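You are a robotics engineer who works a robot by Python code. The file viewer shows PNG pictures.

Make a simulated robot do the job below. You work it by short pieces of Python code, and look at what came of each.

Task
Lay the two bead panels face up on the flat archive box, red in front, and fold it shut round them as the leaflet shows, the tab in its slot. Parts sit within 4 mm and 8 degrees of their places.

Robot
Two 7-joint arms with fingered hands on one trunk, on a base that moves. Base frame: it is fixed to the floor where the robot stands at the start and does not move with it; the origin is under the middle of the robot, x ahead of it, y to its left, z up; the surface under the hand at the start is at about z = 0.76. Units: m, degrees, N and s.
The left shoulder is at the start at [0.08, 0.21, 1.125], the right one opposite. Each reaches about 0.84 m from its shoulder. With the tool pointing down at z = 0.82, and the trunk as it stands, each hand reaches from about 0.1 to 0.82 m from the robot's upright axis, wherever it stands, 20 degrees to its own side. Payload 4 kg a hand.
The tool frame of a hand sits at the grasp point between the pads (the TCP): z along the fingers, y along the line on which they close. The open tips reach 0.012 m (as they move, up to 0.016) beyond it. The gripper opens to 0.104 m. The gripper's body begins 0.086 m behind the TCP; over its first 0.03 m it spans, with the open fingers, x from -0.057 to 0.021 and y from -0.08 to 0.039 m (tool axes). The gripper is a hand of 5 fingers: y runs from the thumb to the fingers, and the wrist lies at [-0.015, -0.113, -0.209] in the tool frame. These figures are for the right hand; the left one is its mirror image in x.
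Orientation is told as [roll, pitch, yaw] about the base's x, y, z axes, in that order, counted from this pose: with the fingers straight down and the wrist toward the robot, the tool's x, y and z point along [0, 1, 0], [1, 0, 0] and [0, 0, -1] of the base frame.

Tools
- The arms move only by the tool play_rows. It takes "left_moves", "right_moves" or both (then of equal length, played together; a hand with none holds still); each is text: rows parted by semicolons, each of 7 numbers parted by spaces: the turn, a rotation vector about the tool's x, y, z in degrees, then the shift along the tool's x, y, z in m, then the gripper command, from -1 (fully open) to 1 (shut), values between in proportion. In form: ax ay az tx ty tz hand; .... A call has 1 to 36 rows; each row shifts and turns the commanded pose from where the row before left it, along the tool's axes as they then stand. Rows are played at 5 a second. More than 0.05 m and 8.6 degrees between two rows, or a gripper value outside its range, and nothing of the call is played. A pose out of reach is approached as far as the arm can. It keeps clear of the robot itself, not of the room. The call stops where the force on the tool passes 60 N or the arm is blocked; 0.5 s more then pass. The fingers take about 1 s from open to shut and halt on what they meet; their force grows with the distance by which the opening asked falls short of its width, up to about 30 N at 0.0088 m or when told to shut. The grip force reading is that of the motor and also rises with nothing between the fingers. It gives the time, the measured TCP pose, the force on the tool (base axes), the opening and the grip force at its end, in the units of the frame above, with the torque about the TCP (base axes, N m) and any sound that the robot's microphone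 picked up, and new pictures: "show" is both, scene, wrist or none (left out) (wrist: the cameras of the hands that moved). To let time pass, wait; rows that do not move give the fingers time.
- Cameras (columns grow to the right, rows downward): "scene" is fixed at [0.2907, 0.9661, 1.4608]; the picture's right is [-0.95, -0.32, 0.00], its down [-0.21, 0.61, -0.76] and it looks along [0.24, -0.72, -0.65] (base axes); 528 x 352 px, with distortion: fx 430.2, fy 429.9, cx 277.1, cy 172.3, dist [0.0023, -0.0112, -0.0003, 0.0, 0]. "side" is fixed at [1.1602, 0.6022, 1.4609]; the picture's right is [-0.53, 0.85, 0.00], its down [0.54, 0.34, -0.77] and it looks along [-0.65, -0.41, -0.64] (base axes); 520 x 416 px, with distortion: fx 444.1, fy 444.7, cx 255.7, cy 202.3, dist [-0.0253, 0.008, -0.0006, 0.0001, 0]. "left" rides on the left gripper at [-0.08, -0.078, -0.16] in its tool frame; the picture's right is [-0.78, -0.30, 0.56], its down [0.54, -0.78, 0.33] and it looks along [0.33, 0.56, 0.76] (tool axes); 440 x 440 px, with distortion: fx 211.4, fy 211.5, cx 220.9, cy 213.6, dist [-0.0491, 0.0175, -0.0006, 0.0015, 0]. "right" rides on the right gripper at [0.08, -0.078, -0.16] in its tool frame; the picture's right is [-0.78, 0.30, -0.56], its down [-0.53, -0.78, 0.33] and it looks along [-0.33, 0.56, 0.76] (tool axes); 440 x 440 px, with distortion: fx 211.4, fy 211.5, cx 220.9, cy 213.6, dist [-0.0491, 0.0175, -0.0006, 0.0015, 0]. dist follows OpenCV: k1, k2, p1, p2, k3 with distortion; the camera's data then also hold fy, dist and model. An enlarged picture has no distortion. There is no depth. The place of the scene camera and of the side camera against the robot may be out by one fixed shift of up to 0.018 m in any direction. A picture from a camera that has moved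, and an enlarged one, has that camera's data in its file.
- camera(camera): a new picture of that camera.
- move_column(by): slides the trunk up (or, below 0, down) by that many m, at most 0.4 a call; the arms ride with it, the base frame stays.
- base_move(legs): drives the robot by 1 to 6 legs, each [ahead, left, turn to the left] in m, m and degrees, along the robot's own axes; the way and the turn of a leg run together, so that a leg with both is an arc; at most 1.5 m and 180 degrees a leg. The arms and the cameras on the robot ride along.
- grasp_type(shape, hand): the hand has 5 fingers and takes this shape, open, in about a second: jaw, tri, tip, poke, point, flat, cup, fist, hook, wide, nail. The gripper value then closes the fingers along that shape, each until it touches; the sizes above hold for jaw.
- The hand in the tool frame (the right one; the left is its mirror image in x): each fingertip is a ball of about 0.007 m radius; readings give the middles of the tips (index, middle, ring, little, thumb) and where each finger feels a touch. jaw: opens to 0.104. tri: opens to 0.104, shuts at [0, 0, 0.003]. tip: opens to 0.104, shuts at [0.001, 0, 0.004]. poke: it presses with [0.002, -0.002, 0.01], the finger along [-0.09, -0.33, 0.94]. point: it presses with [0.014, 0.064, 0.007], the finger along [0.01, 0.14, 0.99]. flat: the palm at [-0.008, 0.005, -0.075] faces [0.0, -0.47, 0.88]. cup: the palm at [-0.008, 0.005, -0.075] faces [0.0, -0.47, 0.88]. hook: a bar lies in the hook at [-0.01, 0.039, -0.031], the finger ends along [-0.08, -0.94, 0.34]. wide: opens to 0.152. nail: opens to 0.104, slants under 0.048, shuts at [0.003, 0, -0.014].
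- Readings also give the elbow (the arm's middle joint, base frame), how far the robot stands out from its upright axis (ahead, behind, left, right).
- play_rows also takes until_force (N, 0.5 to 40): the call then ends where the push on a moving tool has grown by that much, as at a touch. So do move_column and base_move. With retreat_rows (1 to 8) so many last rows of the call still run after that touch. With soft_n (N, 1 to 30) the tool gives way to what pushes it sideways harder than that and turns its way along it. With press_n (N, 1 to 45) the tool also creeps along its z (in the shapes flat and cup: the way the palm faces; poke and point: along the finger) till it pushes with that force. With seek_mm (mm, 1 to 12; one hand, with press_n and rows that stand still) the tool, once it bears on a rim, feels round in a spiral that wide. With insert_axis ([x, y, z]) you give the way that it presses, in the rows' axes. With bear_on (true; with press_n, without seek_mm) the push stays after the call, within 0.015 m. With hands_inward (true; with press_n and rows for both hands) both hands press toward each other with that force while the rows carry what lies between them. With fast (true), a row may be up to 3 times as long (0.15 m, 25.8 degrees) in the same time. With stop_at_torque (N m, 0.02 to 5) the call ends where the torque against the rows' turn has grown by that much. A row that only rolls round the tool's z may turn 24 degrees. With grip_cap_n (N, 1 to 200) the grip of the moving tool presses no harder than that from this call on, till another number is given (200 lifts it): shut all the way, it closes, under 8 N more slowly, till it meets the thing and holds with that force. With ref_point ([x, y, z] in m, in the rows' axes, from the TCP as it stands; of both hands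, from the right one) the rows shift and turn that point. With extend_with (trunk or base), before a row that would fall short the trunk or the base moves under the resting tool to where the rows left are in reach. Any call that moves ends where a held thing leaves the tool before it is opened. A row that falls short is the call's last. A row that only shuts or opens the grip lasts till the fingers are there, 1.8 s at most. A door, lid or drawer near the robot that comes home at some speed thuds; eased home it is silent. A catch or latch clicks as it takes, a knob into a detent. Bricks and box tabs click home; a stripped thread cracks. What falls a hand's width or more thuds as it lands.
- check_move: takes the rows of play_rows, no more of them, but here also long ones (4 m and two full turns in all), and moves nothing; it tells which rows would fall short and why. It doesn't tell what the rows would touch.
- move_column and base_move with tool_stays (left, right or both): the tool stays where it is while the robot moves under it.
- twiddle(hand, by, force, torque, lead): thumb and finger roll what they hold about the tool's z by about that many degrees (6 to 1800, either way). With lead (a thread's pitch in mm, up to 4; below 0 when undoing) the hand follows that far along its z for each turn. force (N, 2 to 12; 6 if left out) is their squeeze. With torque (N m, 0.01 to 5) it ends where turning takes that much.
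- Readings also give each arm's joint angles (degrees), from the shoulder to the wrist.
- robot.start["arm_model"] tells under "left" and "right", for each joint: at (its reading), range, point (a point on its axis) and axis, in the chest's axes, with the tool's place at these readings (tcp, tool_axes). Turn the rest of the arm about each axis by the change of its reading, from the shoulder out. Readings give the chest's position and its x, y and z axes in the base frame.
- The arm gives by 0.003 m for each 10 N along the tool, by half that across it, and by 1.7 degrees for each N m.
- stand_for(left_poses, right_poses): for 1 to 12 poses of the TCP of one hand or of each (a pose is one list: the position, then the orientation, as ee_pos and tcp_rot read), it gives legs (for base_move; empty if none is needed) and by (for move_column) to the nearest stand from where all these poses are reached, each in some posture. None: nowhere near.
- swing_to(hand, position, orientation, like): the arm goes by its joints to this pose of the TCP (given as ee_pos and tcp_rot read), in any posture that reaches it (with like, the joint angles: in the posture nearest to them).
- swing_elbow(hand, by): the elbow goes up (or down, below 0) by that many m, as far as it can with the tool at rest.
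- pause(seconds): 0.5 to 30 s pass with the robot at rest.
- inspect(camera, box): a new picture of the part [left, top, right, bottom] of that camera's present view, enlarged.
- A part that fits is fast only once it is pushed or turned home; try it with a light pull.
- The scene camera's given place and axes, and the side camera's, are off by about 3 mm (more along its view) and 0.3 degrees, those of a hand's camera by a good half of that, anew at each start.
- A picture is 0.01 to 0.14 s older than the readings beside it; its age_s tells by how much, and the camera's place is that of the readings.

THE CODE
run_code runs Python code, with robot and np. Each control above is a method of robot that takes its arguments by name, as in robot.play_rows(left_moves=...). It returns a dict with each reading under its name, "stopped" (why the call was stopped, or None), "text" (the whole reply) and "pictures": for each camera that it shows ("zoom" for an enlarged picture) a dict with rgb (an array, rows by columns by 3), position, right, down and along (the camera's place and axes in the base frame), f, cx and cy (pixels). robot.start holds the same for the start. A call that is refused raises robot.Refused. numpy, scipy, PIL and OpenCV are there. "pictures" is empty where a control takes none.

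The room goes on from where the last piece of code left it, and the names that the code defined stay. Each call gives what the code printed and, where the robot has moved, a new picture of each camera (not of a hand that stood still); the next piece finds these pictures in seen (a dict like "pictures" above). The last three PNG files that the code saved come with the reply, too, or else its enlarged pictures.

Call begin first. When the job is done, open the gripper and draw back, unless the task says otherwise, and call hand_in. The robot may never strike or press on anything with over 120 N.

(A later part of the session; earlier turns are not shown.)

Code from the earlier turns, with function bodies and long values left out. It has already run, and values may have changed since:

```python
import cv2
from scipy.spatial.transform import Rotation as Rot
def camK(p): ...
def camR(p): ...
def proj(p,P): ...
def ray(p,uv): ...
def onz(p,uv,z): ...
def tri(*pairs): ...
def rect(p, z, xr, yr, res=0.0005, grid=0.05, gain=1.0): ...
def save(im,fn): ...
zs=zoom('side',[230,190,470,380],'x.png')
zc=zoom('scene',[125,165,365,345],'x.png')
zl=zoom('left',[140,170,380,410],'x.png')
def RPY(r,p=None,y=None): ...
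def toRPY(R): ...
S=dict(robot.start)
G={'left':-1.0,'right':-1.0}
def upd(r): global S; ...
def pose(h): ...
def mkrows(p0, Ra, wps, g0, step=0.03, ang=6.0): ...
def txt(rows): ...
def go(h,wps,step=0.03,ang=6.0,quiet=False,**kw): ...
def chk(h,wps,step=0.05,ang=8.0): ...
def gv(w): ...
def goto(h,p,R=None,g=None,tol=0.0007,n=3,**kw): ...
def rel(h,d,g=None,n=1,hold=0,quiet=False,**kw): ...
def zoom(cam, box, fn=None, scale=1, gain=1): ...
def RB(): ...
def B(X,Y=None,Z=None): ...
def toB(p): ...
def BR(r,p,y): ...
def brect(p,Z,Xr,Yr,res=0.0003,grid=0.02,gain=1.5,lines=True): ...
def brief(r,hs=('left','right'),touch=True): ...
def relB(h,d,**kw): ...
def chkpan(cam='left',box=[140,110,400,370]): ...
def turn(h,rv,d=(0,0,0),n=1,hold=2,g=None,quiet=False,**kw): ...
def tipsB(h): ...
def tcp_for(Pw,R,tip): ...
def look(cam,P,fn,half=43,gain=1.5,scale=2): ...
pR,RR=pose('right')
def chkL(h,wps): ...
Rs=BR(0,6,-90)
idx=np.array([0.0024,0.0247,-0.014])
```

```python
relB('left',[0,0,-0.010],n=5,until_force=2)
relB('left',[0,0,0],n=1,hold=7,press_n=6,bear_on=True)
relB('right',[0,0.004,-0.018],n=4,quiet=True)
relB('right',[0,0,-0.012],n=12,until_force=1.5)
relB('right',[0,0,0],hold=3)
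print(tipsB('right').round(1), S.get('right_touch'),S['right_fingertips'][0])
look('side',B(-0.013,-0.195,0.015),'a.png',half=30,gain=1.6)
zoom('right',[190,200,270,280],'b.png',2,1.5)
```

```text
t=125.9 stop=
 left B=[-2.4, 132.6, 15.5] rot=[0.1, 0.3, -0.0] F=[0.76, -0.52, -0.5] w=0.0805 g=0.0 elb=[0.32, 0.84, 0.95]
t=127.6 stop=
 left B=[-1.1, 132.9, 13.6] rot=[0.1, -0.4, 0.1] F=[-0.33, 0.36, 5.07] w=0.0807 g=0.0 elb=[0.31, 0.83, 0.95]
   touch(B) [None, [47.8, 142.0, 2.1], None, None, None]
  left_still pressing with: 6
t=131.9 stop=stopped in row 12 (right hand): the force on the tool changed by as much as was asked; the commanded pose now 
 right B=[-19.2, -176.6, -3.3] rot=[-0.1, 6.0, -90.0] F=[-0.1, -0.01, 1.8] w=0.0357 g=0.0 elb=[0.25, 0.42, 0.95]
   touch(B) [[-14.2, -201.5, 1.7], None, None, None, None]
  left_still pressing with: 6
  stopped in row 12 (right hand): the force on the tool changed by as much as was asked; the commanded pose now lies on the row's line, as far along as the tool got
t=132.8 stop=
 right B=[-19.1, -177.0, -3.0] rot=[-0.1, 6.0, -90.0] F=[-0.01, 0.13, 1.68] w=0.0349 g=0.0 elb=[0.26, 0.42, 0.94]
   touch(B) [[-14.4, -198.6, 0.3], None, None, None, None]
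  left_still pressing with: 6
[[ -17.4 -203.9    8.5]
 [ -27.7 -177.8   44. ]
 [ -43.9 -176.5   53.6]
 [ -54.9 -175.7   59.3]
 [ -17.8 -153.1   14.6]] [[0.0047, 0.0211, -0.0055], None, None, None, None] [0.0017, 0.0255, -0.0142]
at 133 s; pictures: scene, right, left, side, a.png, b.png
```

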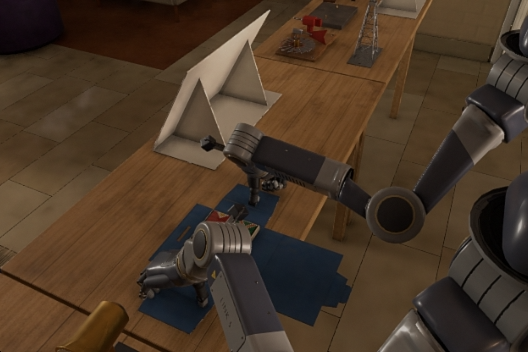

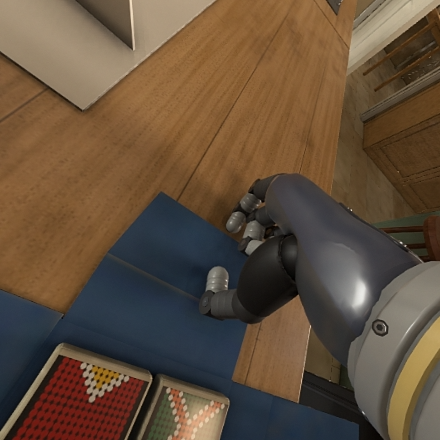

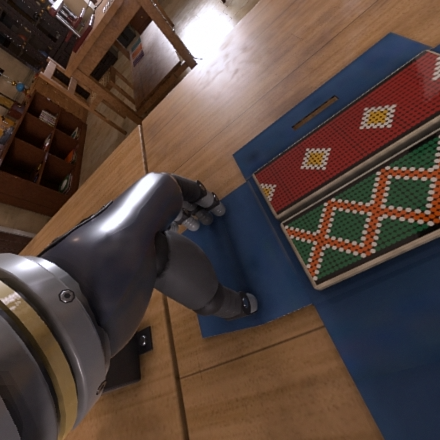

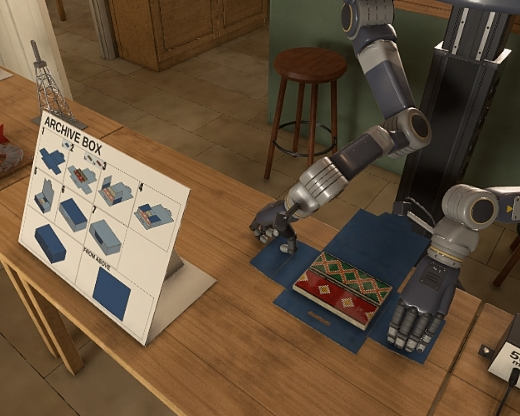

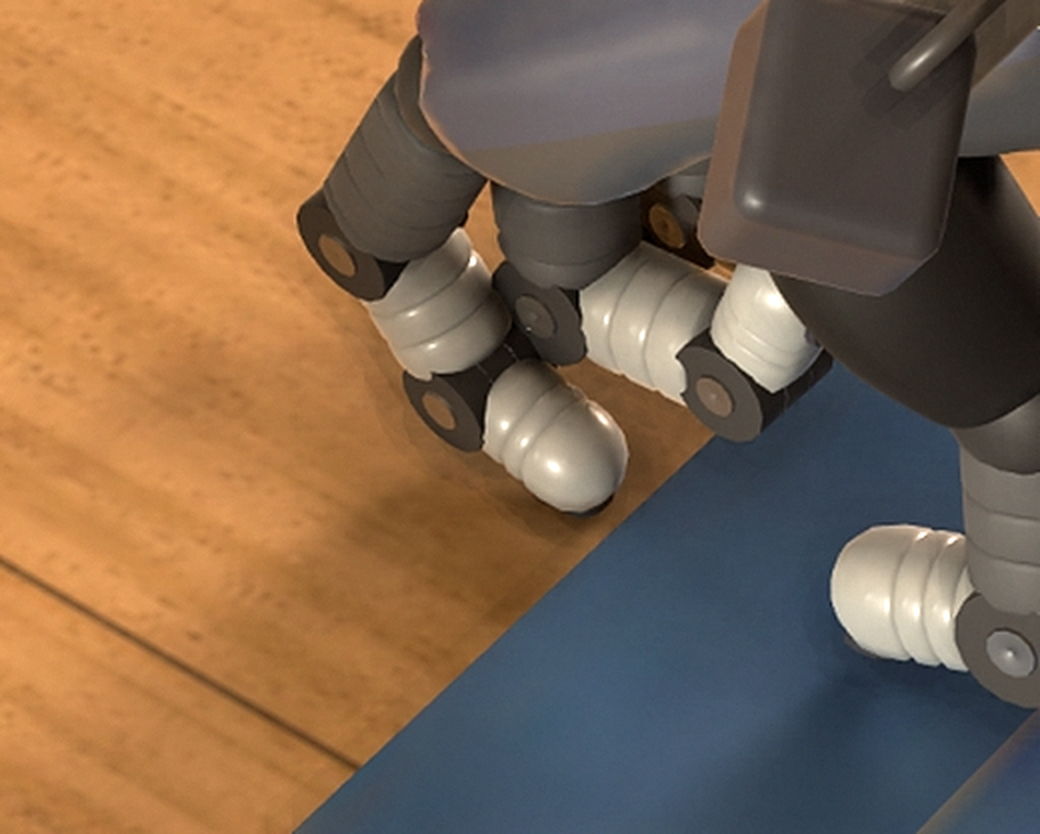

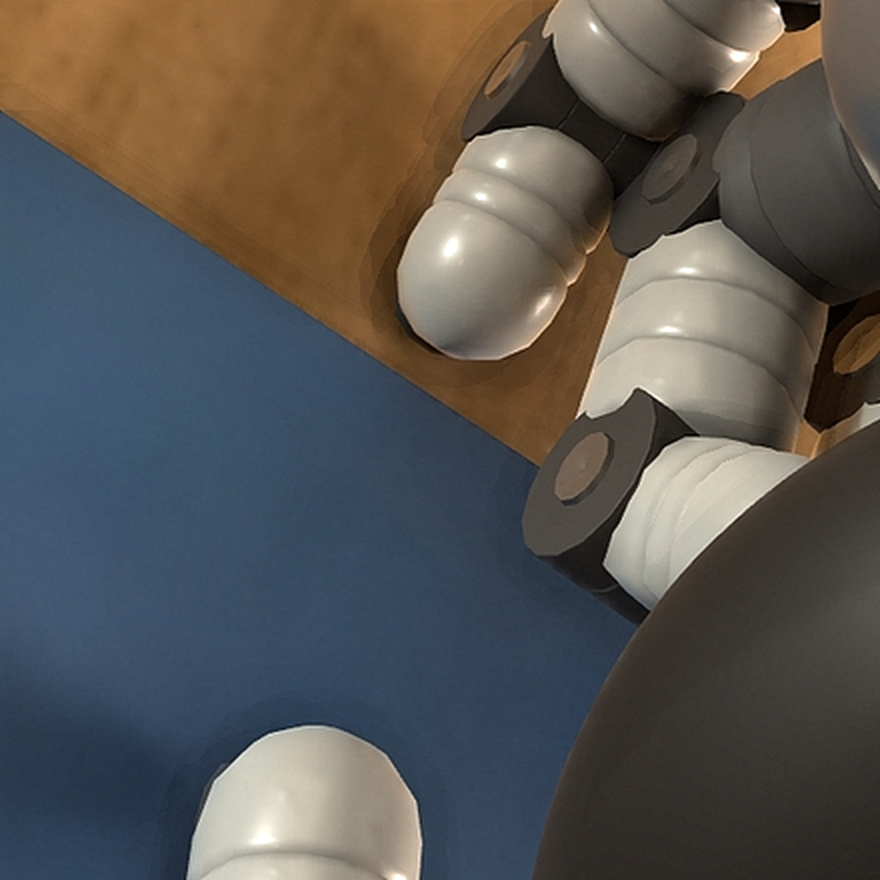

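```python
for i in range(3):
    r=relB('right',[0,0.004,0],n=4,hold=2,press_n=2)
    F=np.array(r['right_mean force'])@RB()
    if F[1]<-3: break
print(tipsB('right').round(1))
look('side',B(-0.013,-0.195,0.015),'a.png',half=30,gain=1.6)
zoom('right',[190,200,270,280],'b.png',2,1.5)
```

```text
t=134.3 stop=
 right B=[-19.8, -171.7, -4.2] rot=[-0.1, 6.1, -90.0] F=[-0.02, -0.11, -0.1] w=0.0358 g=0.0 elb=[0.26, 0.42, 0.94]
  left_still pressing with: 6
t=136.0 stop=
 right B=[-17.9, -170.3, -3.4] rot=[0.0, 6.0, -90.3] F=[0.53, -3.54, 3.08] w=0.0358 g=0.1 elb=[0.26, 0.42, 0.95]
   touch(B) [[-17.5, -193.0, -0.4], None, None, None, None]
  left_still pressing with: 6
[[ -17.1 -197.8    7.2]
 [ -26.7 -171.    43.6]
 [ -42.8 -169.6   53.2]
 [ -53.9 -168.8   58.9]
 [ -16.6 -146.4   14.2]]
at 136 s; pictures: scene, right, side, a.png, b.png
```

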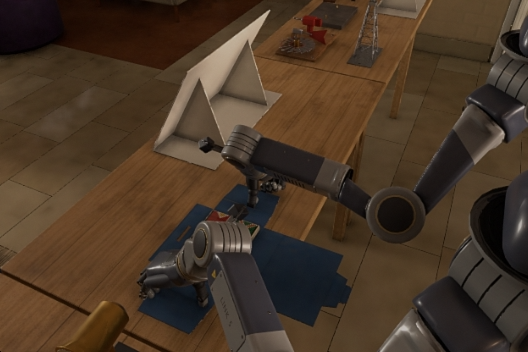

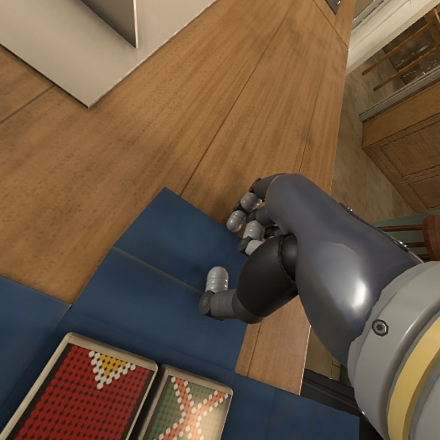

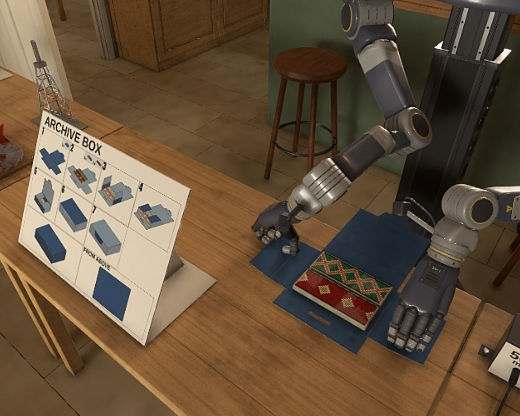

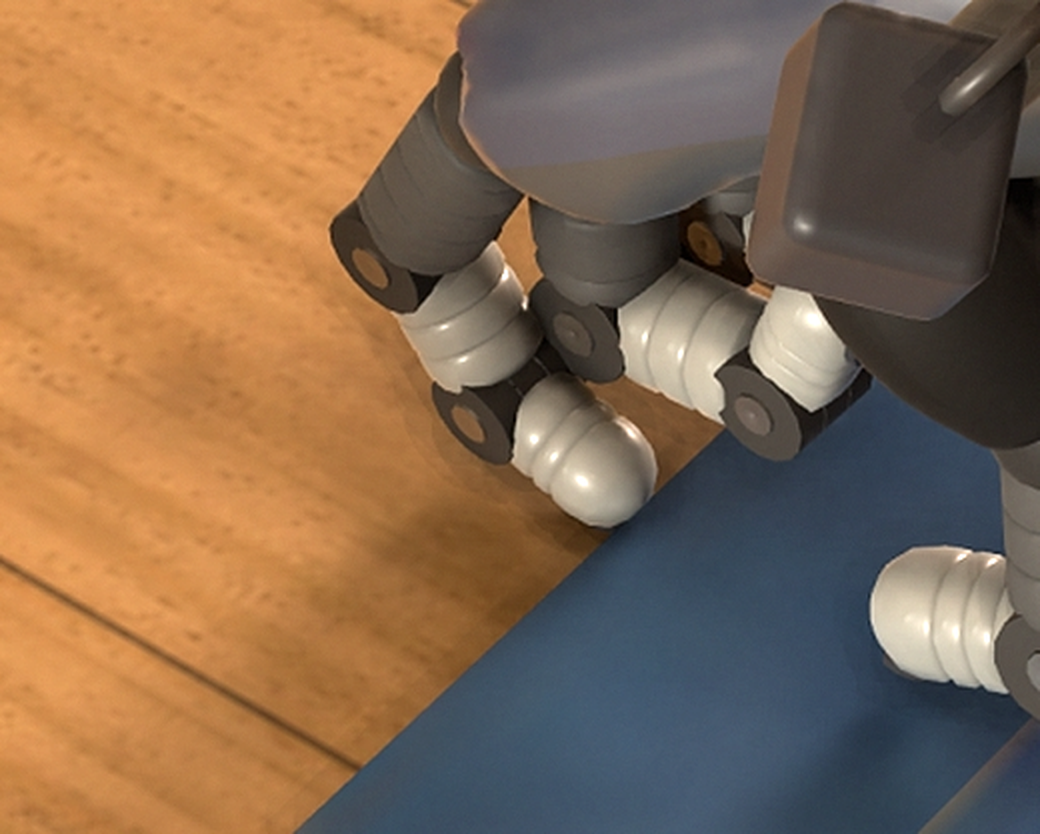

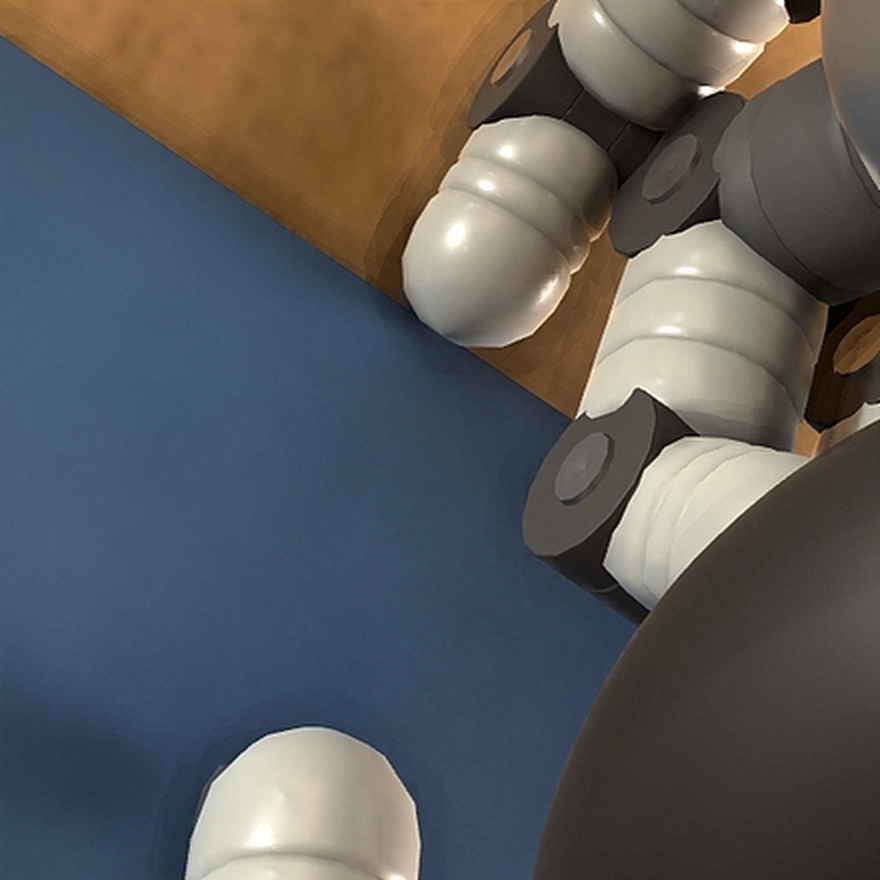

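```python
relB('right',[0,0.001,0.005],n=3,hold=2)
relB('right',[0,0.0015,0.008],n=4,hold=2)
print(tipsB('right').round(1))
look('side',B(-0.013,-0.16,0.015),'a.png',half=50,gain=1.6)
```

```text
t=137.2 stop=
 right B=[-17.9, -169.3, -0.3] rot=[-0.1, 5.9, -90.3] F=[-0.52, -3.22, 0.29] w=0.0354 g=0.0 elb=[0.26, 0.42, 0.94]
   touch(B) [[-20.6, -189.1, 4.5], None, None, None, None]
  left_still pressing with: 6
t=138.8 stop=
 right B=[-19.5, -167.4, 8.3] rot=[-0.1, 5.9, -90.2] F=[-0.5, -3.64, -0.11] w=0.0353 g=0.0 elb=[0.26, 0.42, 0.95]
   touch(B) [[-23.5, -187.1, 12.8], None, None, None, None]
  left_still pressing with: 6
[[ -18.4 -193.7   19.5]
 [ -28.2 -168.1   55.3]
 [ -44.3 -166.7   64.9]
 [ -55.4 -165.9   70.6]
 [ -18.2 -143.5   25.8]]
at 139 s; pictures: scene, right, side, a.png
```

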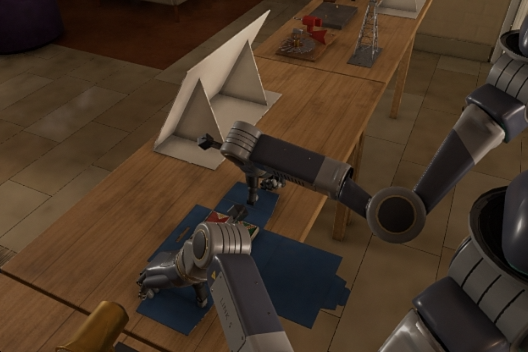

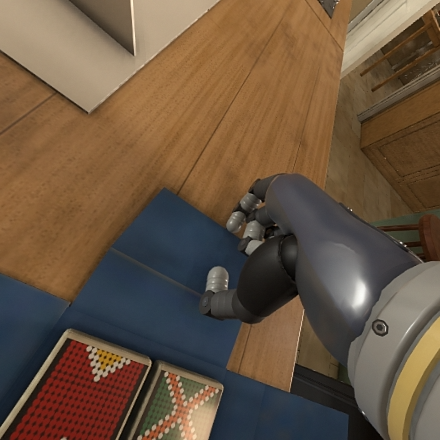

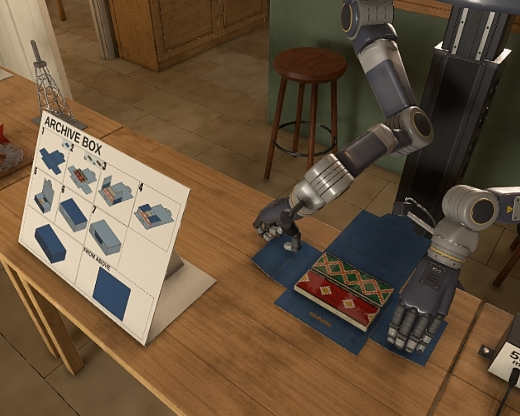

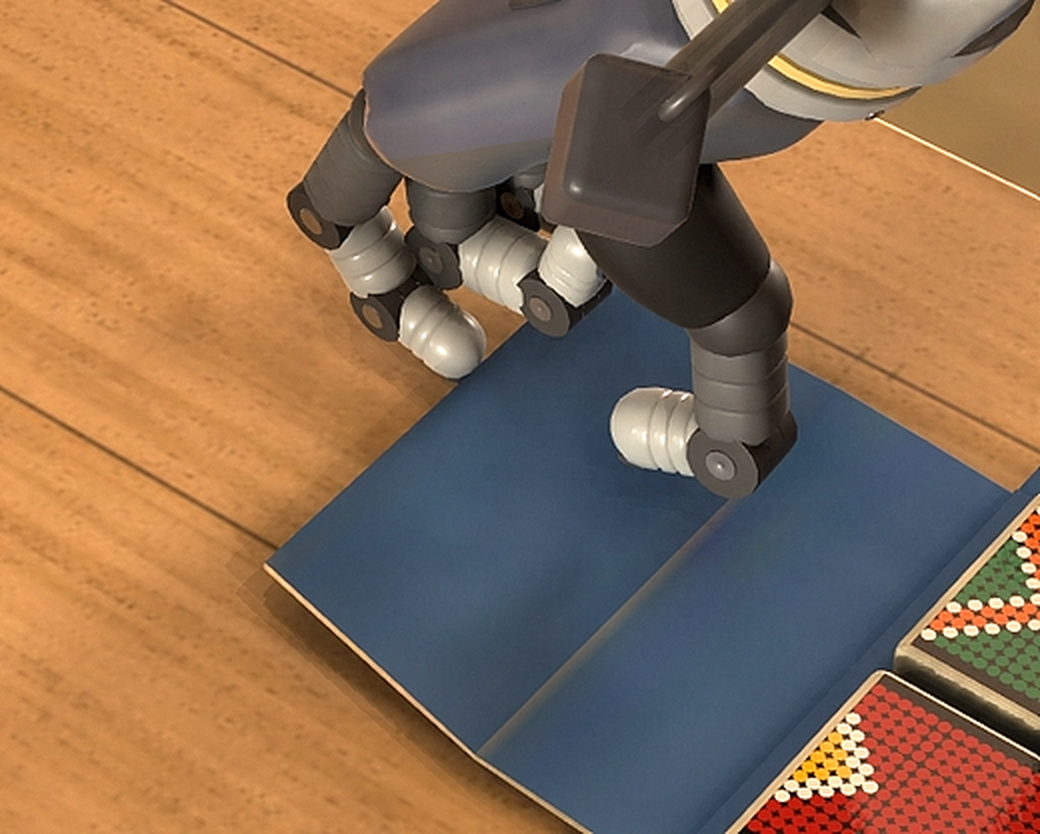

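```python
from scipy.optimize import least_squares
from scipy import ndimage as ndi
D=dict(a=0.066,b=0.0887,fw=0.045,fb=0.0907,sw=0.043,sa=0.065,sf=0.0605,sfa=0.056,bw=0.0455,lid=0.1335,tf=0.025,tf0=0.041,tf1=0.035,tb=0.014,tb0=0.021,tb1=0.017,s0=0.017,s1=0.024,sy=0.0235)
ST=dict(x=0.,y=0.,z=0.,yaw=0.,R1=0.,R2=0.,L1=0.,L2=0.,F=0.,K=0.,LID=0.,T1=0.,T2=0.)
TH=0.0015
def model(st,D=D):
    P={}
    def chain(o,out,side,segs):
        o=np.array(o,float);out=np.array(out,float);side=np.array(side,float);ang=0
        for name,a,L,w0,w1 in segs:
            ang+=np.radians(a); d=out*np.cos(ang)+np.array([0,0,1.])*np.sin(ang); e=o+d*L
            P[name]=np.array([o-side*w0,o+side*w0,e+side*w1,e-side*w1])
            if name=='F': P['slot']=np.array([o+d*D['s0']-side*D['sy'],o+d*D['s0']+side*D['sy'],o+d*D['s1']+side*D['sy'],o+d*D['s1']-side*D['sy']])
            o=e
    a,b=D['a'],D['b']
    P['base']=np.array([[a,b,TH],[a,-b,TH],[-a,-b,TH],[-a,b,TH]])
    chain([0,-b,TH],[0,-1,0],[1,0,0],[('R1',st['R1'],D['sw'],D['sa'],D['sa']),('R2',st['R2'],D['sf'],D['sa'],D['sfa'])])
    chain([0,b,TH],[0,1,0],[1,0,0],[('L1',st['L1'],D['sw'],D['sa'],D['sa']),('L2',st['L2'],D['sf'],D['sa'],D['sfa'])])
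    chain([a,0,TH],[1,0,0],[0,1,0],[('F',st['F'],D['fw'],D['fb'],D['fb'])])
    chain([-a,0,TH],[-1,0,0],[0,1,0],[('K',st['K'],D['bw'],b,b),('LID',st['LID'],D['lid'],b,b),('T1',st['T1'],D['tf'],D['tf0'],D['tf1']),('T2',st['T2'],D['tb'],D['tb0'],D['tb1'])])
    Rz=Rot.from_euler('z',st['yaw'],degrees=True).as_matrix()
    return {k:B(v@Rz.T+[st['x'],st['y'],st['z']]) for k,v in P.items()}
def outline(P,names=None):
    E=[]
    for k,v in P.items():
        if names and k not in names: continue
        if k=='base': continue
        if k=='slot': E+=[(v[i],v[(i+1)%4]) for i in range(4)]; continue
        E+=[(v[1],v[2]),(v[3],v[0])]
        if k in('R2','L2','F','T2'): E.append((v[2],v[3]))
        if k=='LID': E+=[(v[2],P['T1'][1]),(v[3],P['T1'][0])]
        if k=='T1': E+=[(v[2],P['T2'][1]),(v[3],P['T2'][0])]
    return E
def samples(P,names=None,n=10):
    E=outline(P,names); t=np.linspace(0.12,0.88,n)[:,None]
    return np.concatenate([a+(b-a)*t for a,b in E]),np.concatenate([np.tile((b-a)/np.linalg.norm(b-a),(n,1)) for a,b in E])
def blue(p):
    im=ndi.gaussian_filter(p['rgb'].astype(float),(0.7,0.7,0))+8
    return np.log(im[...,2]/im[...,0])
def findedges(p,X,T,rng,thr=0.08):
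    bl=p.setdefault('_bl',blue(p)) if '_bl' not in p else p['_bl']
    u=proj(p,X); t=proj(p,X+T*0.001)-u; t/=np.linalg.norm(t,axis=1)[:,None]+1e-9; nrm=np.stack([-t[:,1],t[:,0]],1)
    s=np.arange(-rng,rng+.01,0.25); pts=u[:,None]+nrm[:,None]*s[None,:,None]
    v=ndi.map_coordinates(bl,[pts[...,1],pts[...,0]],order=1,mode='nearest'); g=np.abs(np.gradient(v,0.25,axis=1)); g=ndi.gaussian_filter1d(g,2,axis=1)
    i=g.argmax(1); H,W=bl.shape
    ok=(g.max(1)>thr)&(i>1)&(i<len(s)-2)&(u[:,0]>3)&(u[:,1]>3)&(u[:,0]<W-3)&(u[:,1]<H-3)
    return u+nrm*s[i][:,None],nrm,ok
def adj(p,c):
    q=dict(p); Rr=Rot.from_rotvec(np.radians(c[3:6])).as_matrix()
    q['position']=np.array(p['position'])+np.array(c[:3])
    for k in('right','down','along'): q[k]=Rr@np.array(p[k])
    return q
def overlay(p,st,fn,scale=2,gain=1.6,extra=None):
    im=cv2.resize(np.clip(p['rgb']*float(gain),0,255).astype(np.uint8),None,fx=scale,fy=scale,interpolation=cv2.INTER_CUBIC)
    for k,v in model(st).items():
        pts=np.concatenate([v[i]+(v[(i+1)%4]-v[i])*np.linspace(0,1,6)[:,None] for i in range(4)])
        u=(proj(p,pts)+0.5)*scale-0.5
        if np.abs(u).max()<5000: cv2.polylines(im,[np.round(u*16).astype(np.int32)],True,(255,255,0),1,cv2.LINE_AA,4)
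    if extra is not None:
        for u in (proj(p,np.array(extra))+0.5)*scale-0.5: cv2.drawMarker(im,(int(u[0]),int(u[1])),(255,0,0),cv2.MARKER_CROSS,9,1)
    if fn: save(im,fn)
    return im
# fit dims + camera corrections on the start pictures (zl is in the frame before the drive)
cams=[zs,zc,zl]; keys=list(D.keys())
c0=np.array([[0.004,-0.009,0,0,0,0],[-0.004,-0.012,0,0,0,0],[0,-0.004,0,0,0,0]],float)
x=np.concatenate([c0.ravel(),[D[k] for k in keys]]); xD0=np.array([D[k] for k in keys])
for rng in(7,4,3,2.5):
    Dd=dict(zip(keys,x[18:])); X,T=samples(model(ST,Dd))
    obs=[findedges(dict(adj(p,x[6*i:6*i+6])),X,T,rng) for i,p in enumerate(cams)]
    def res(x):
        Dd=dict(zip(keys,x[18:])); X,T=samples(model(ST,Dd)); r=[]
        for i,p in enumerate(cams):
            u,nr,ok=obs[i]; r.append((((proj(adj(p,x[6*i:6*i+6]),X)-u)*nr).sum(1))[ok]/0.5)
        c=x[:18].reshape(3,6)
        r+=[(c[0,:3]-c[1,:3])/0.004,c[0,:3]/0.012,c[:,3:].ravel()/0.25,c[2,:2]/0.006,c[2,2:3]/0.0004,(x[18:]-xD0)/0.002]
        return np.concatenate(r)
    s=least_squares(res,x,loss='soft_l1',x_scale=np.r_[np.tile([.001]*3+[.1]*3,3),[.001]*len(keys)]); x=s.x
    print(rng,[o[2].sum() for o in obs],np.median(np.abs(s.fun)))
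print(x[:18].reshape(3,6).round(4)); print({k:round(v*1000,1) for k,v in zip(keys,x[18:])})
CAL={'side':x[0:6].copy(),'scene':x[6:12].copy()}; D.update(dict(zip(keys,x[18:])))
overlay(adj(zs,CAL['side']),ST,'a.png'); overlay(adj(zc,CAL['scene']),ST,'b.png')
```

```text
7 [np.int64(299), np.int64(293), np.int64(232)] 0.32828748474791736
4 [np.int64(300), np.int64(292), np.int64(245)] 0.36874685558384335
3 [np.int64(300), np.int64(300), np.int64(237)] 0.420211908673686
2.5 [np.int64(300), np.int64(300), np.int64(246)] 0.4479896422298835
[[ 1.600e-03 -9.800e-03  4.400e-03  1.716e-01 -2.413e-01  1.033e-01]
 [-4.000e-04 -6.500e-03  3.700e-03 -2.140e-01  2.124e-01 -1.806e-01]
 [ 1.000e-03 -2.000e-04 -1.000e-04 -1.585e-01  6.430e-02 -2.160e-01]]
{'a': np.float64(65.3), 'b': np.float64(88.0), 'fw': np.float64(44.5), 'fb': np.float64(90.7), 'sw': np.float64(43.2), 'sa': np.float64(64.4), 'sf': np.float64(61.0), 'sfa': np.float64(56.3), 'bw': np.float64(46.9), 'lid': np.float64(134.9), 'tf': np.float64(26.0), 'tf0': np.float64(41.8), 'tf1': np.float64(33.9), 'tb': np.float64(14.1), 'tb0': np.float64(21.8), 'tb1': np.float64(18.1), 's0': np.float64(16.5), 's1': np.float64(23.1), 'sy': np.float64(23.4)}
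at 139 s; pictures: a.png, b.png
```

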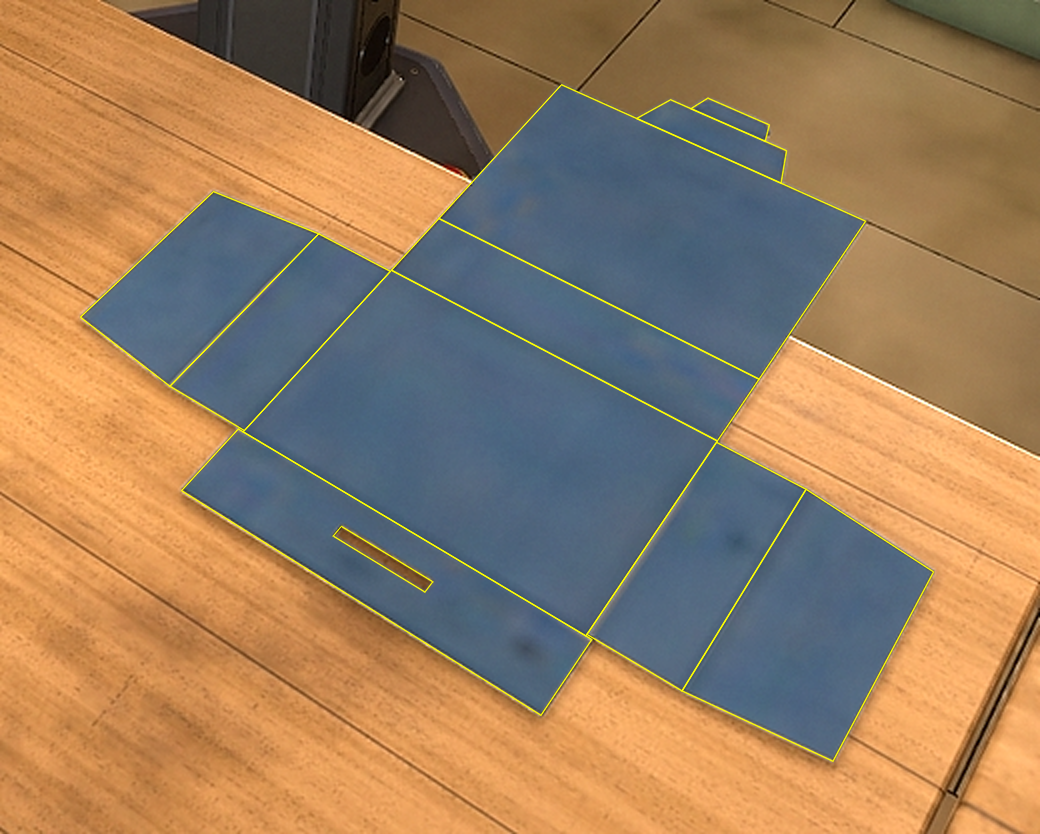

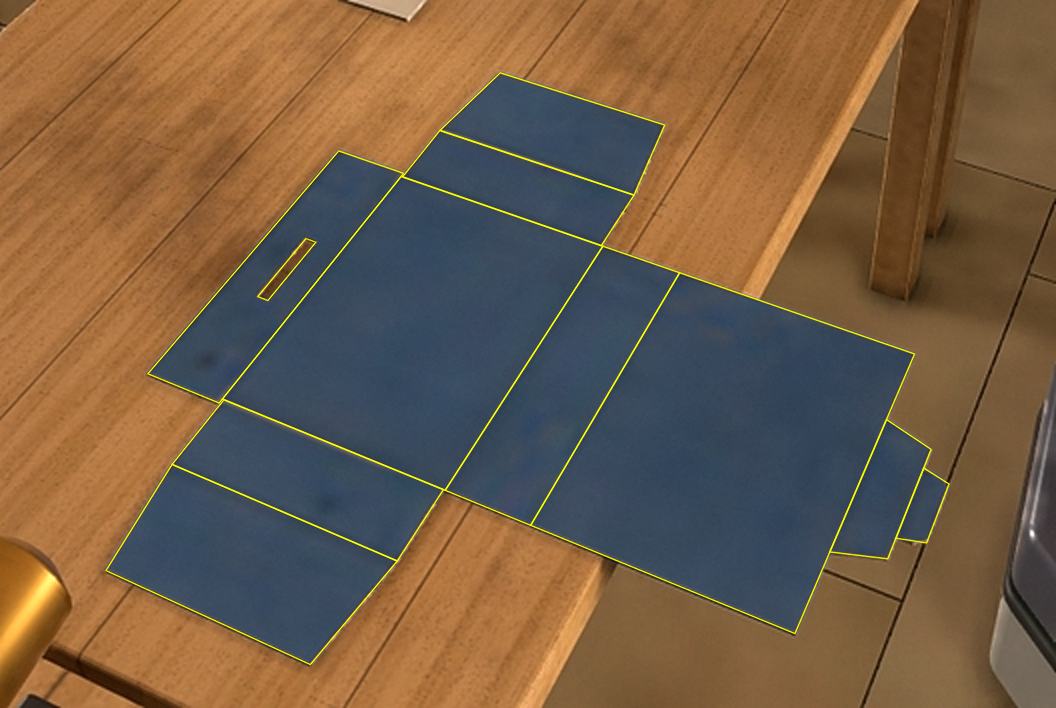

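```python
def shots(sb=(235,175,475,367),cb=(120,165,390,345)):
    return [adj(zoom('side',sb),CAL['side']),adj(zoom('scene',cb),CAL['scene'])]
def fit(ps,free,st=None,names=None,rngs=(8,5,3,2.5),show=True,thr=0.08):
    st=dict(ST if st is None else st); sc_={'x':.001,'y':.001,'z':.001}
    x=np.array([st[k] for k in free],float); x0=x.copy(); xs=np.array([sc_.get(k,1.) for k in free])
    for rng in rngs:
        X,T=samples(model({**st,**dict(zip(free,x))}),names); obs=[findedges(p,X,T,rng,thr) for p in ps]
        def res(x):
            X,T=samples(model({**st,**dict(zip(free,x))}),names)
            return np.concatenate([(((proj(p,X)-u)*nr).sum(1))[ok]/0.7 for p,(u,nr,ok) in zip(ps,obs)]+[(x-x0)/xs/15])
        s=least_squares(res,x,loss='cauchy' if rng<6 else 'soft_l1',x_scale=xs); x=s.x
    st.update(dict(zip(free,map(float,x))))
    print({k:round(v*(1000 if k in 'xyz' else 1),1) for k,v in st.items()},'med',np.median(np.abs(s.fun)).round(2))
    if show:
        for p,fn in zip(ps,('a.png','b.png','c.png')): overlay(p,st,fn)
    return st
ps=shots(); ST=fit(ps,['x','y','yaw','R1','R2'],{**ST,'R2':8,'R1':2},rngs=(12,8,5,3))
```

```text
{'x': 0.5, 'y': 3.7, 'z': 0.0, 'yaw': -0.6, 'R1': 2.6, 'R2': 5.7, 'L1': 0.0, 'L2': 0.0, 'F': 0.0, 'K': 0.0, 'LID': 0.0, 'T1': 0.0, 'T2': 0.0} med 0.36
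at 139 s; pictures: a.png, b.png
```

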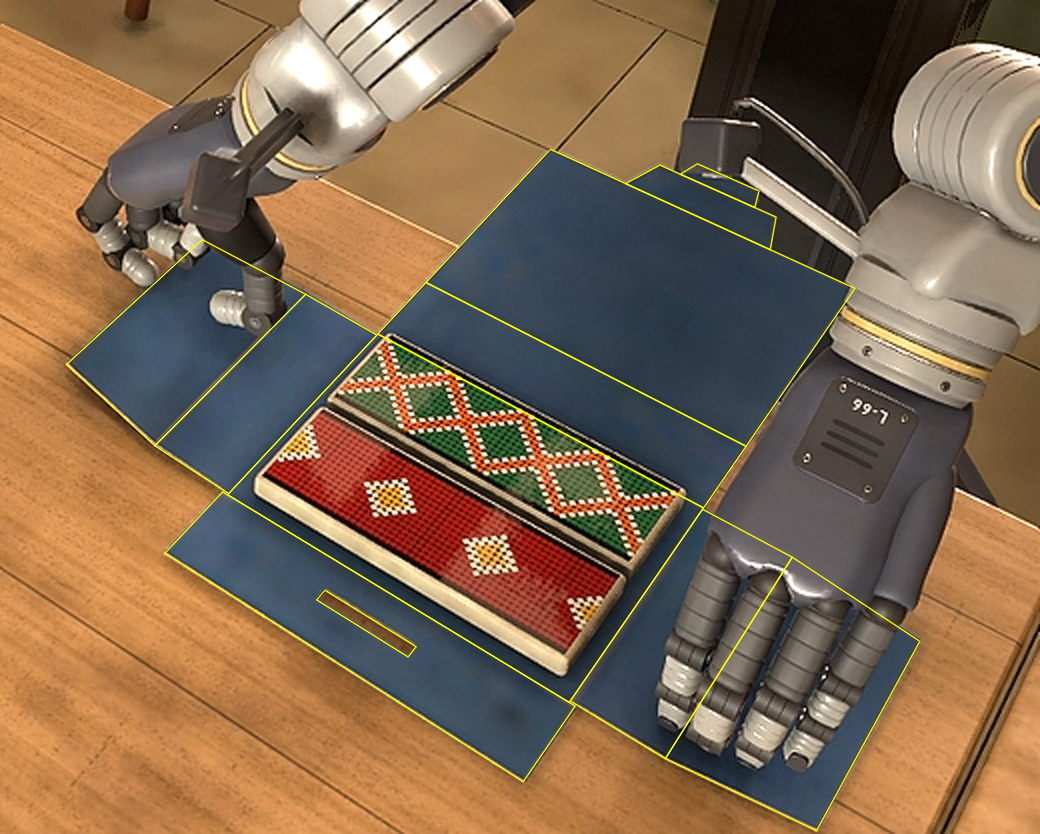

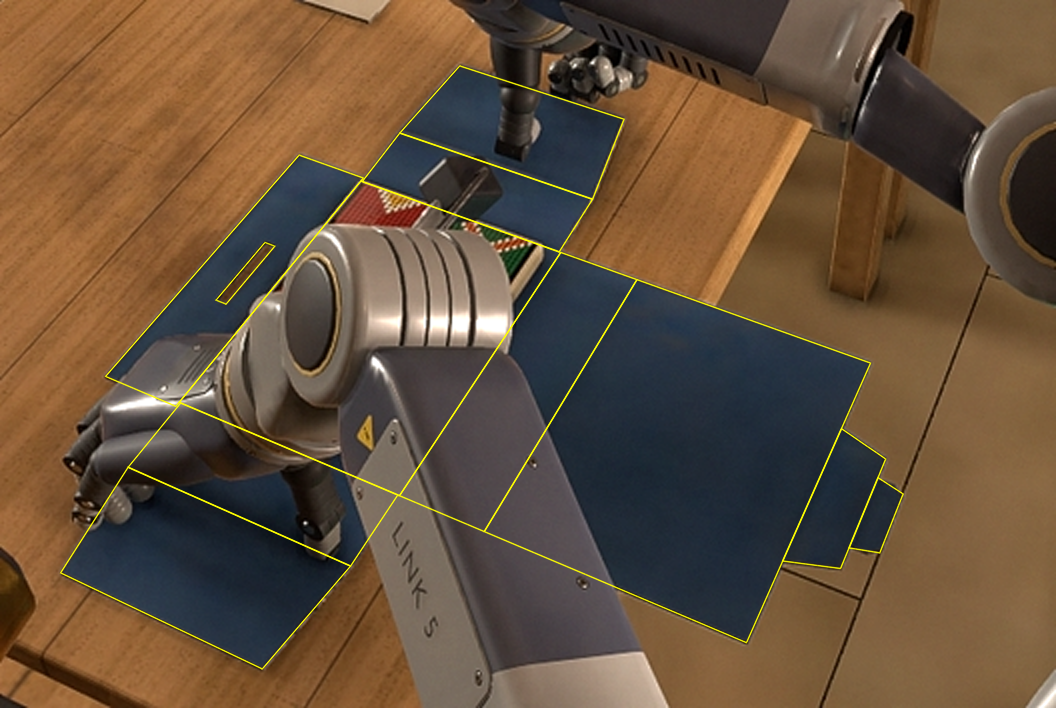

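```python
relB('right',[0,0.003,0.015],n=6,hold=3)
ST=fit(shots(),['x','y','yaw','R1','R2'],{**ST,'R2':13,'R1':7},rngs=(12,8,5,3),show=False)
relB('right',[0,0.007,0.016],n=6,hold=3)
ST=fit(shots(),['x','y','yaw','R1','R2'],{**ST,'R2':ST['R2']+8,'R1':ST['R1']+5},rngs=(14,8,5,3))
```

```text
t=140.8 stop=
 right B=[-18.1, -163.8, 22.9] rot=[0.0, 5.9, -90.3] F=[-0.88, -2.5, 0.47] w=0.0357 g=0.1 elb=[0.26, 0.43, 0.95]
   touch(B) [[-21.0, -185.3, 28.6], None, None, None, None]
  left_still pressing with: 6
{'x': 1.1, 'y': 4.0, 'z': 0.0, 'yaw': -0.4, 'R1': 9.7, 'R2': 8.3, 'L1': 0.0, 'L2': 0.0, 'F': 0.0, 'K': 0.0, 'LID': 0.0, 'T1': 0.0, 'T2': 0.0} med 0.38
t=142.8 stop=
 right B=[-18.6, -157.6, 40.1] rot=[0.0, 5.8, -90.2] F=[-0.15, -3.97, 0.86] w=0.0346 g=0.2 elb=[0.26, 0.43, 0.96]
   touch(B) [[-19.6, -178.8, 45.7], None, None, None, None]
  left_still pressing with: 6
{'x': 0.6, 'y': 4.3, 'z': 0.0, 'yaw': -0.6, 'R1': 13.7, 'R2': 17.4, 'L1': 0.0, 'L2': 0.0, 'F': 0.0, 'K': 0.0, 'LID': 0.0, 'T1': 0.0, 'T2': 0.0} med 0.36
at 143 s; pictures: scene, right, side, a.png, b.png
```

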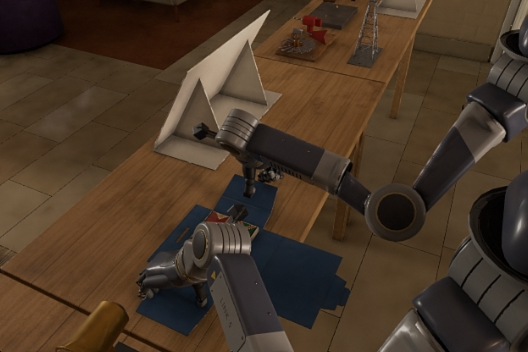

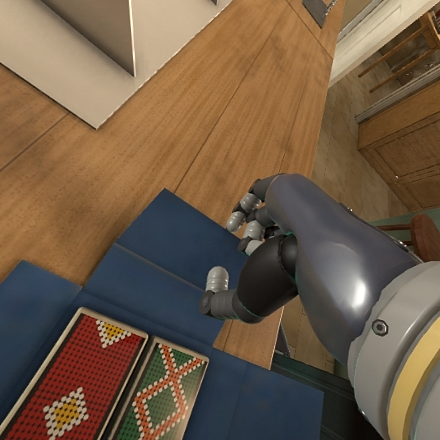

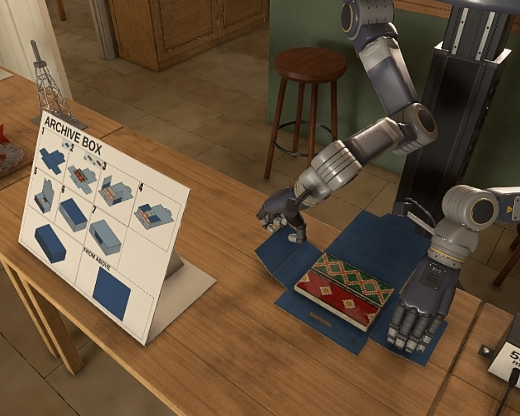

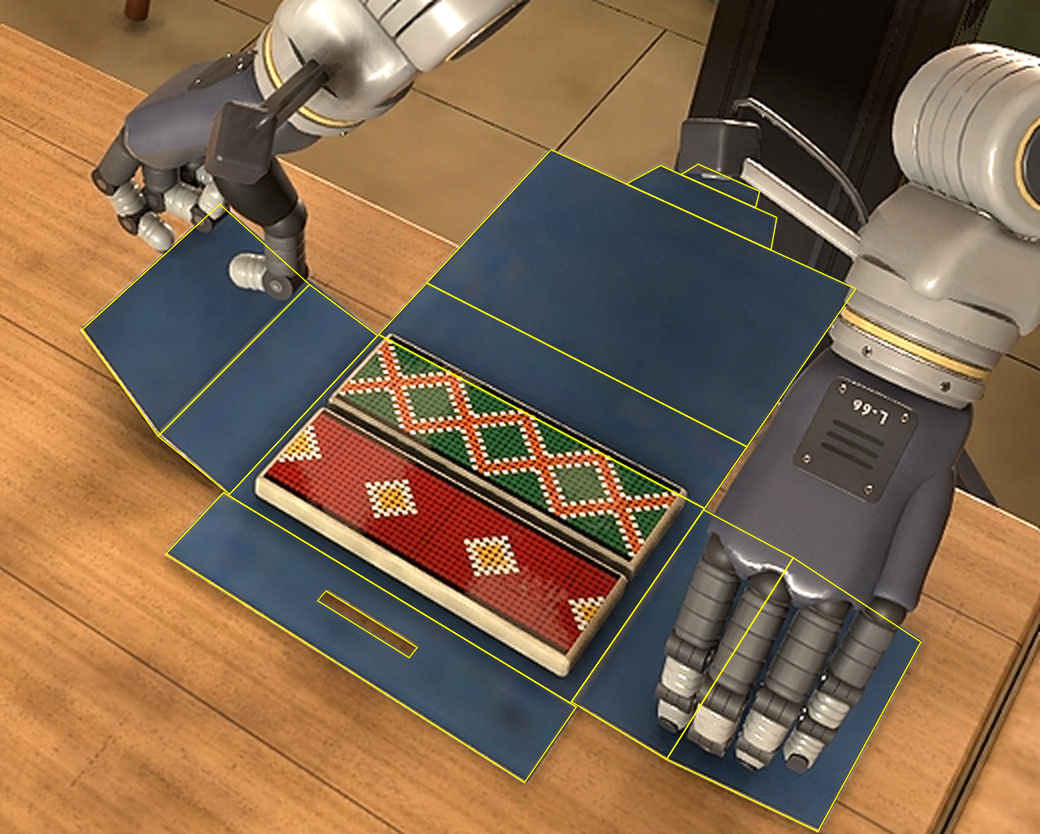

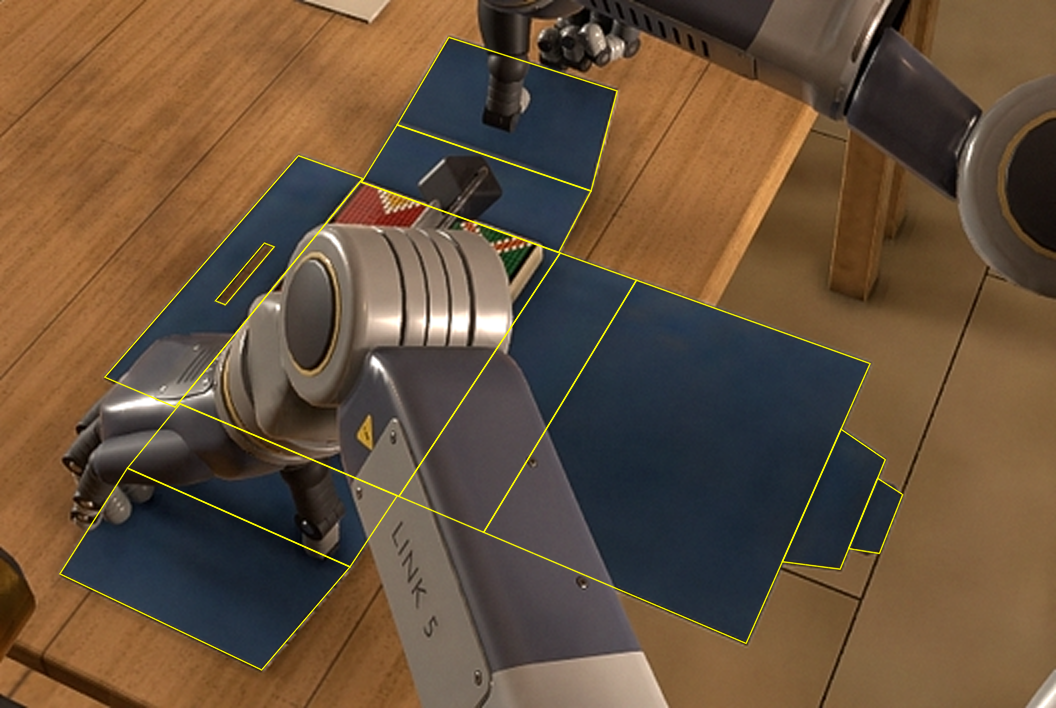

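```python
def tipRS(a1,a2): return np.array([D['sw']*np.cos(np.radians(a1))+D['sf']*np.cos(np.radians(a1+a2)),D['sw']*np.sin(np.radians(a1))+D['sf']*np.sin(np.radians(a1+a2))])
t0=tipRS(13.7,17.4)
for a1 in (20,27,34):
    t1=tipRS(a1,18); d=t1-t0; t0=t1
    relB('right',[0,-d[0],d[1]],n=4,hold=2)
ST=fit(shots(),['x','y','yaw','R1','R2'],{**ST,'R2':18,'R1':34},rngs=(14,8,5,3))
```

```text
t=144.6 stop=
 right B=[-18.5, -150.7, 49.5] rot=[0.0, 5.9, -90.2] F=[-0.19, 0.19, 0.11] w=0.0350 g=0.1 elb=[0.26, 0.43, 0.96]
  left_still pressing with: 6
t=146.0 stop=
 right B=[-18.3, -144.3, 59.1] rot=[0.0, 5.9, -90.2] F=[-0.19, 0.03, 0.36] w=0.0353 g=0.0 elb=[0.27, 0.43, 0.97]
  left_still pressing with: 6
t=147.3 stop=
 right B=[-18.0, -135.9, 69.2] rot=[0.0, 5.9, -90.2] F=[0.33, -0.34, 0.19] w=0.0353 g=0.1 elb=[0.27, 0.44, 0.98]
  left_still pressing with: 6
{'x': 0.6, 'y': 4.2, 'z': 0.0, 'yaw': -0.6, 'R1': 0.2, 'R2': 58.6, 'L1': 0.0, 'L2': 0.0, 'F': 0.0, 'K': 0.0, 'LID': 0.0, 'T1': 0.0, 'T2': 0.0} med 0.36
at 147 s; pictures: scene, right, side, a.png, b.png
```

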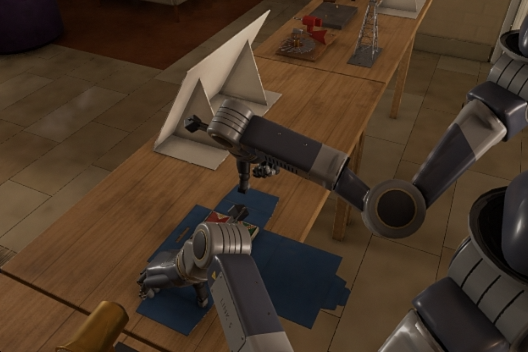

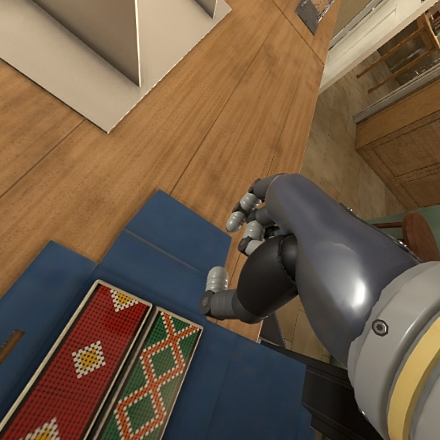

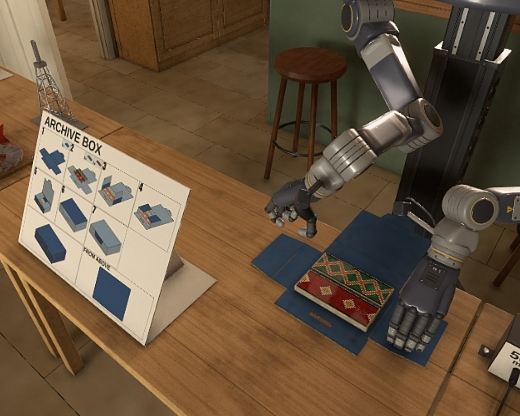

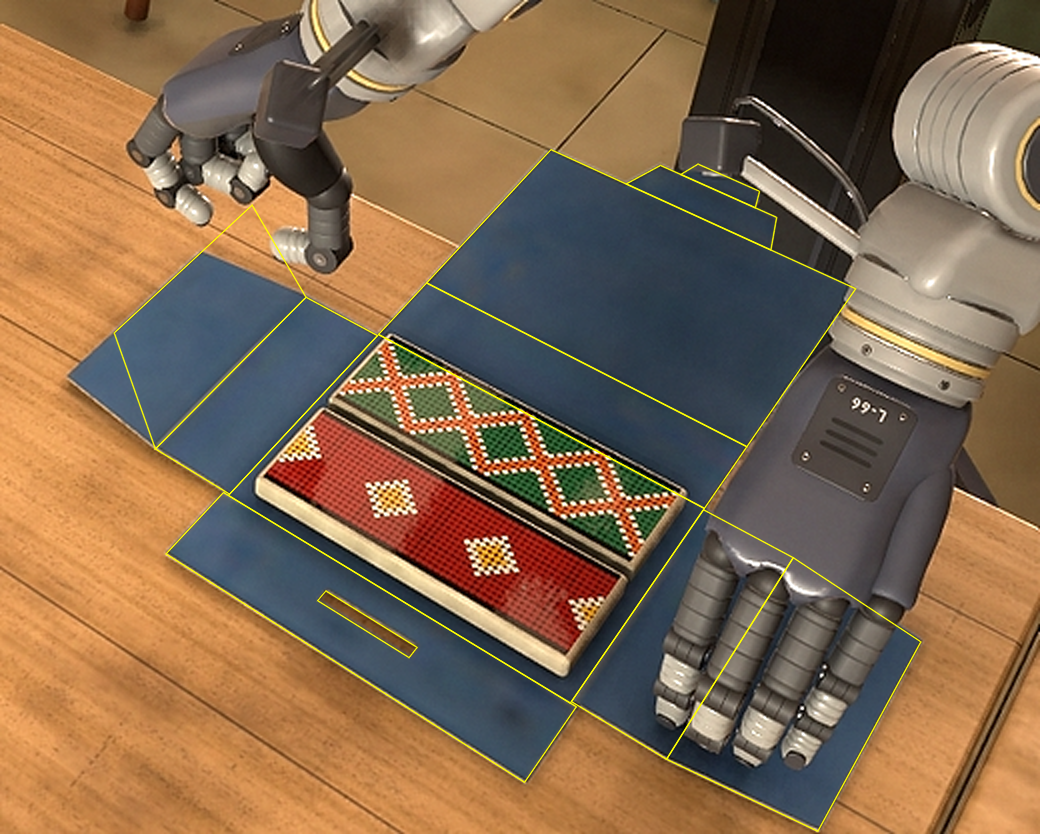

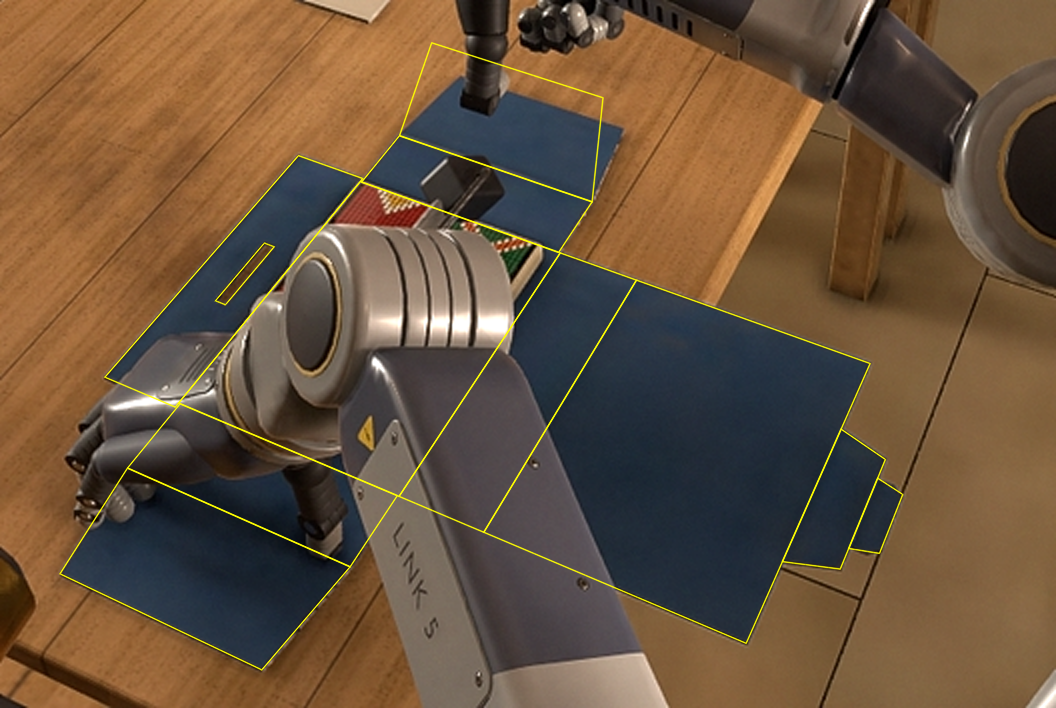

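```python
ps=shots((235,200,345,288),(195,170,300,240))
ST=fit(ps,['R1','R2'],{**ST,'R2':2,'R1':0},names=['R1','R2'],rngs=(14,8,5,3))
```

```text
{'x': 0.6, 'y': 4.2, 'z': 0.0, 'yaw': -0.6, 'R1': 1.4, 'R2': -0.5, 'L1': 0.0, 'L2': 0.0, 'F': 0.0, 'K': 0.0, 'LID': 0.0, 'T1': 0.0, 'T2': 0.0} med 0.85
at 147 s; pictures: a.png, b.png
```

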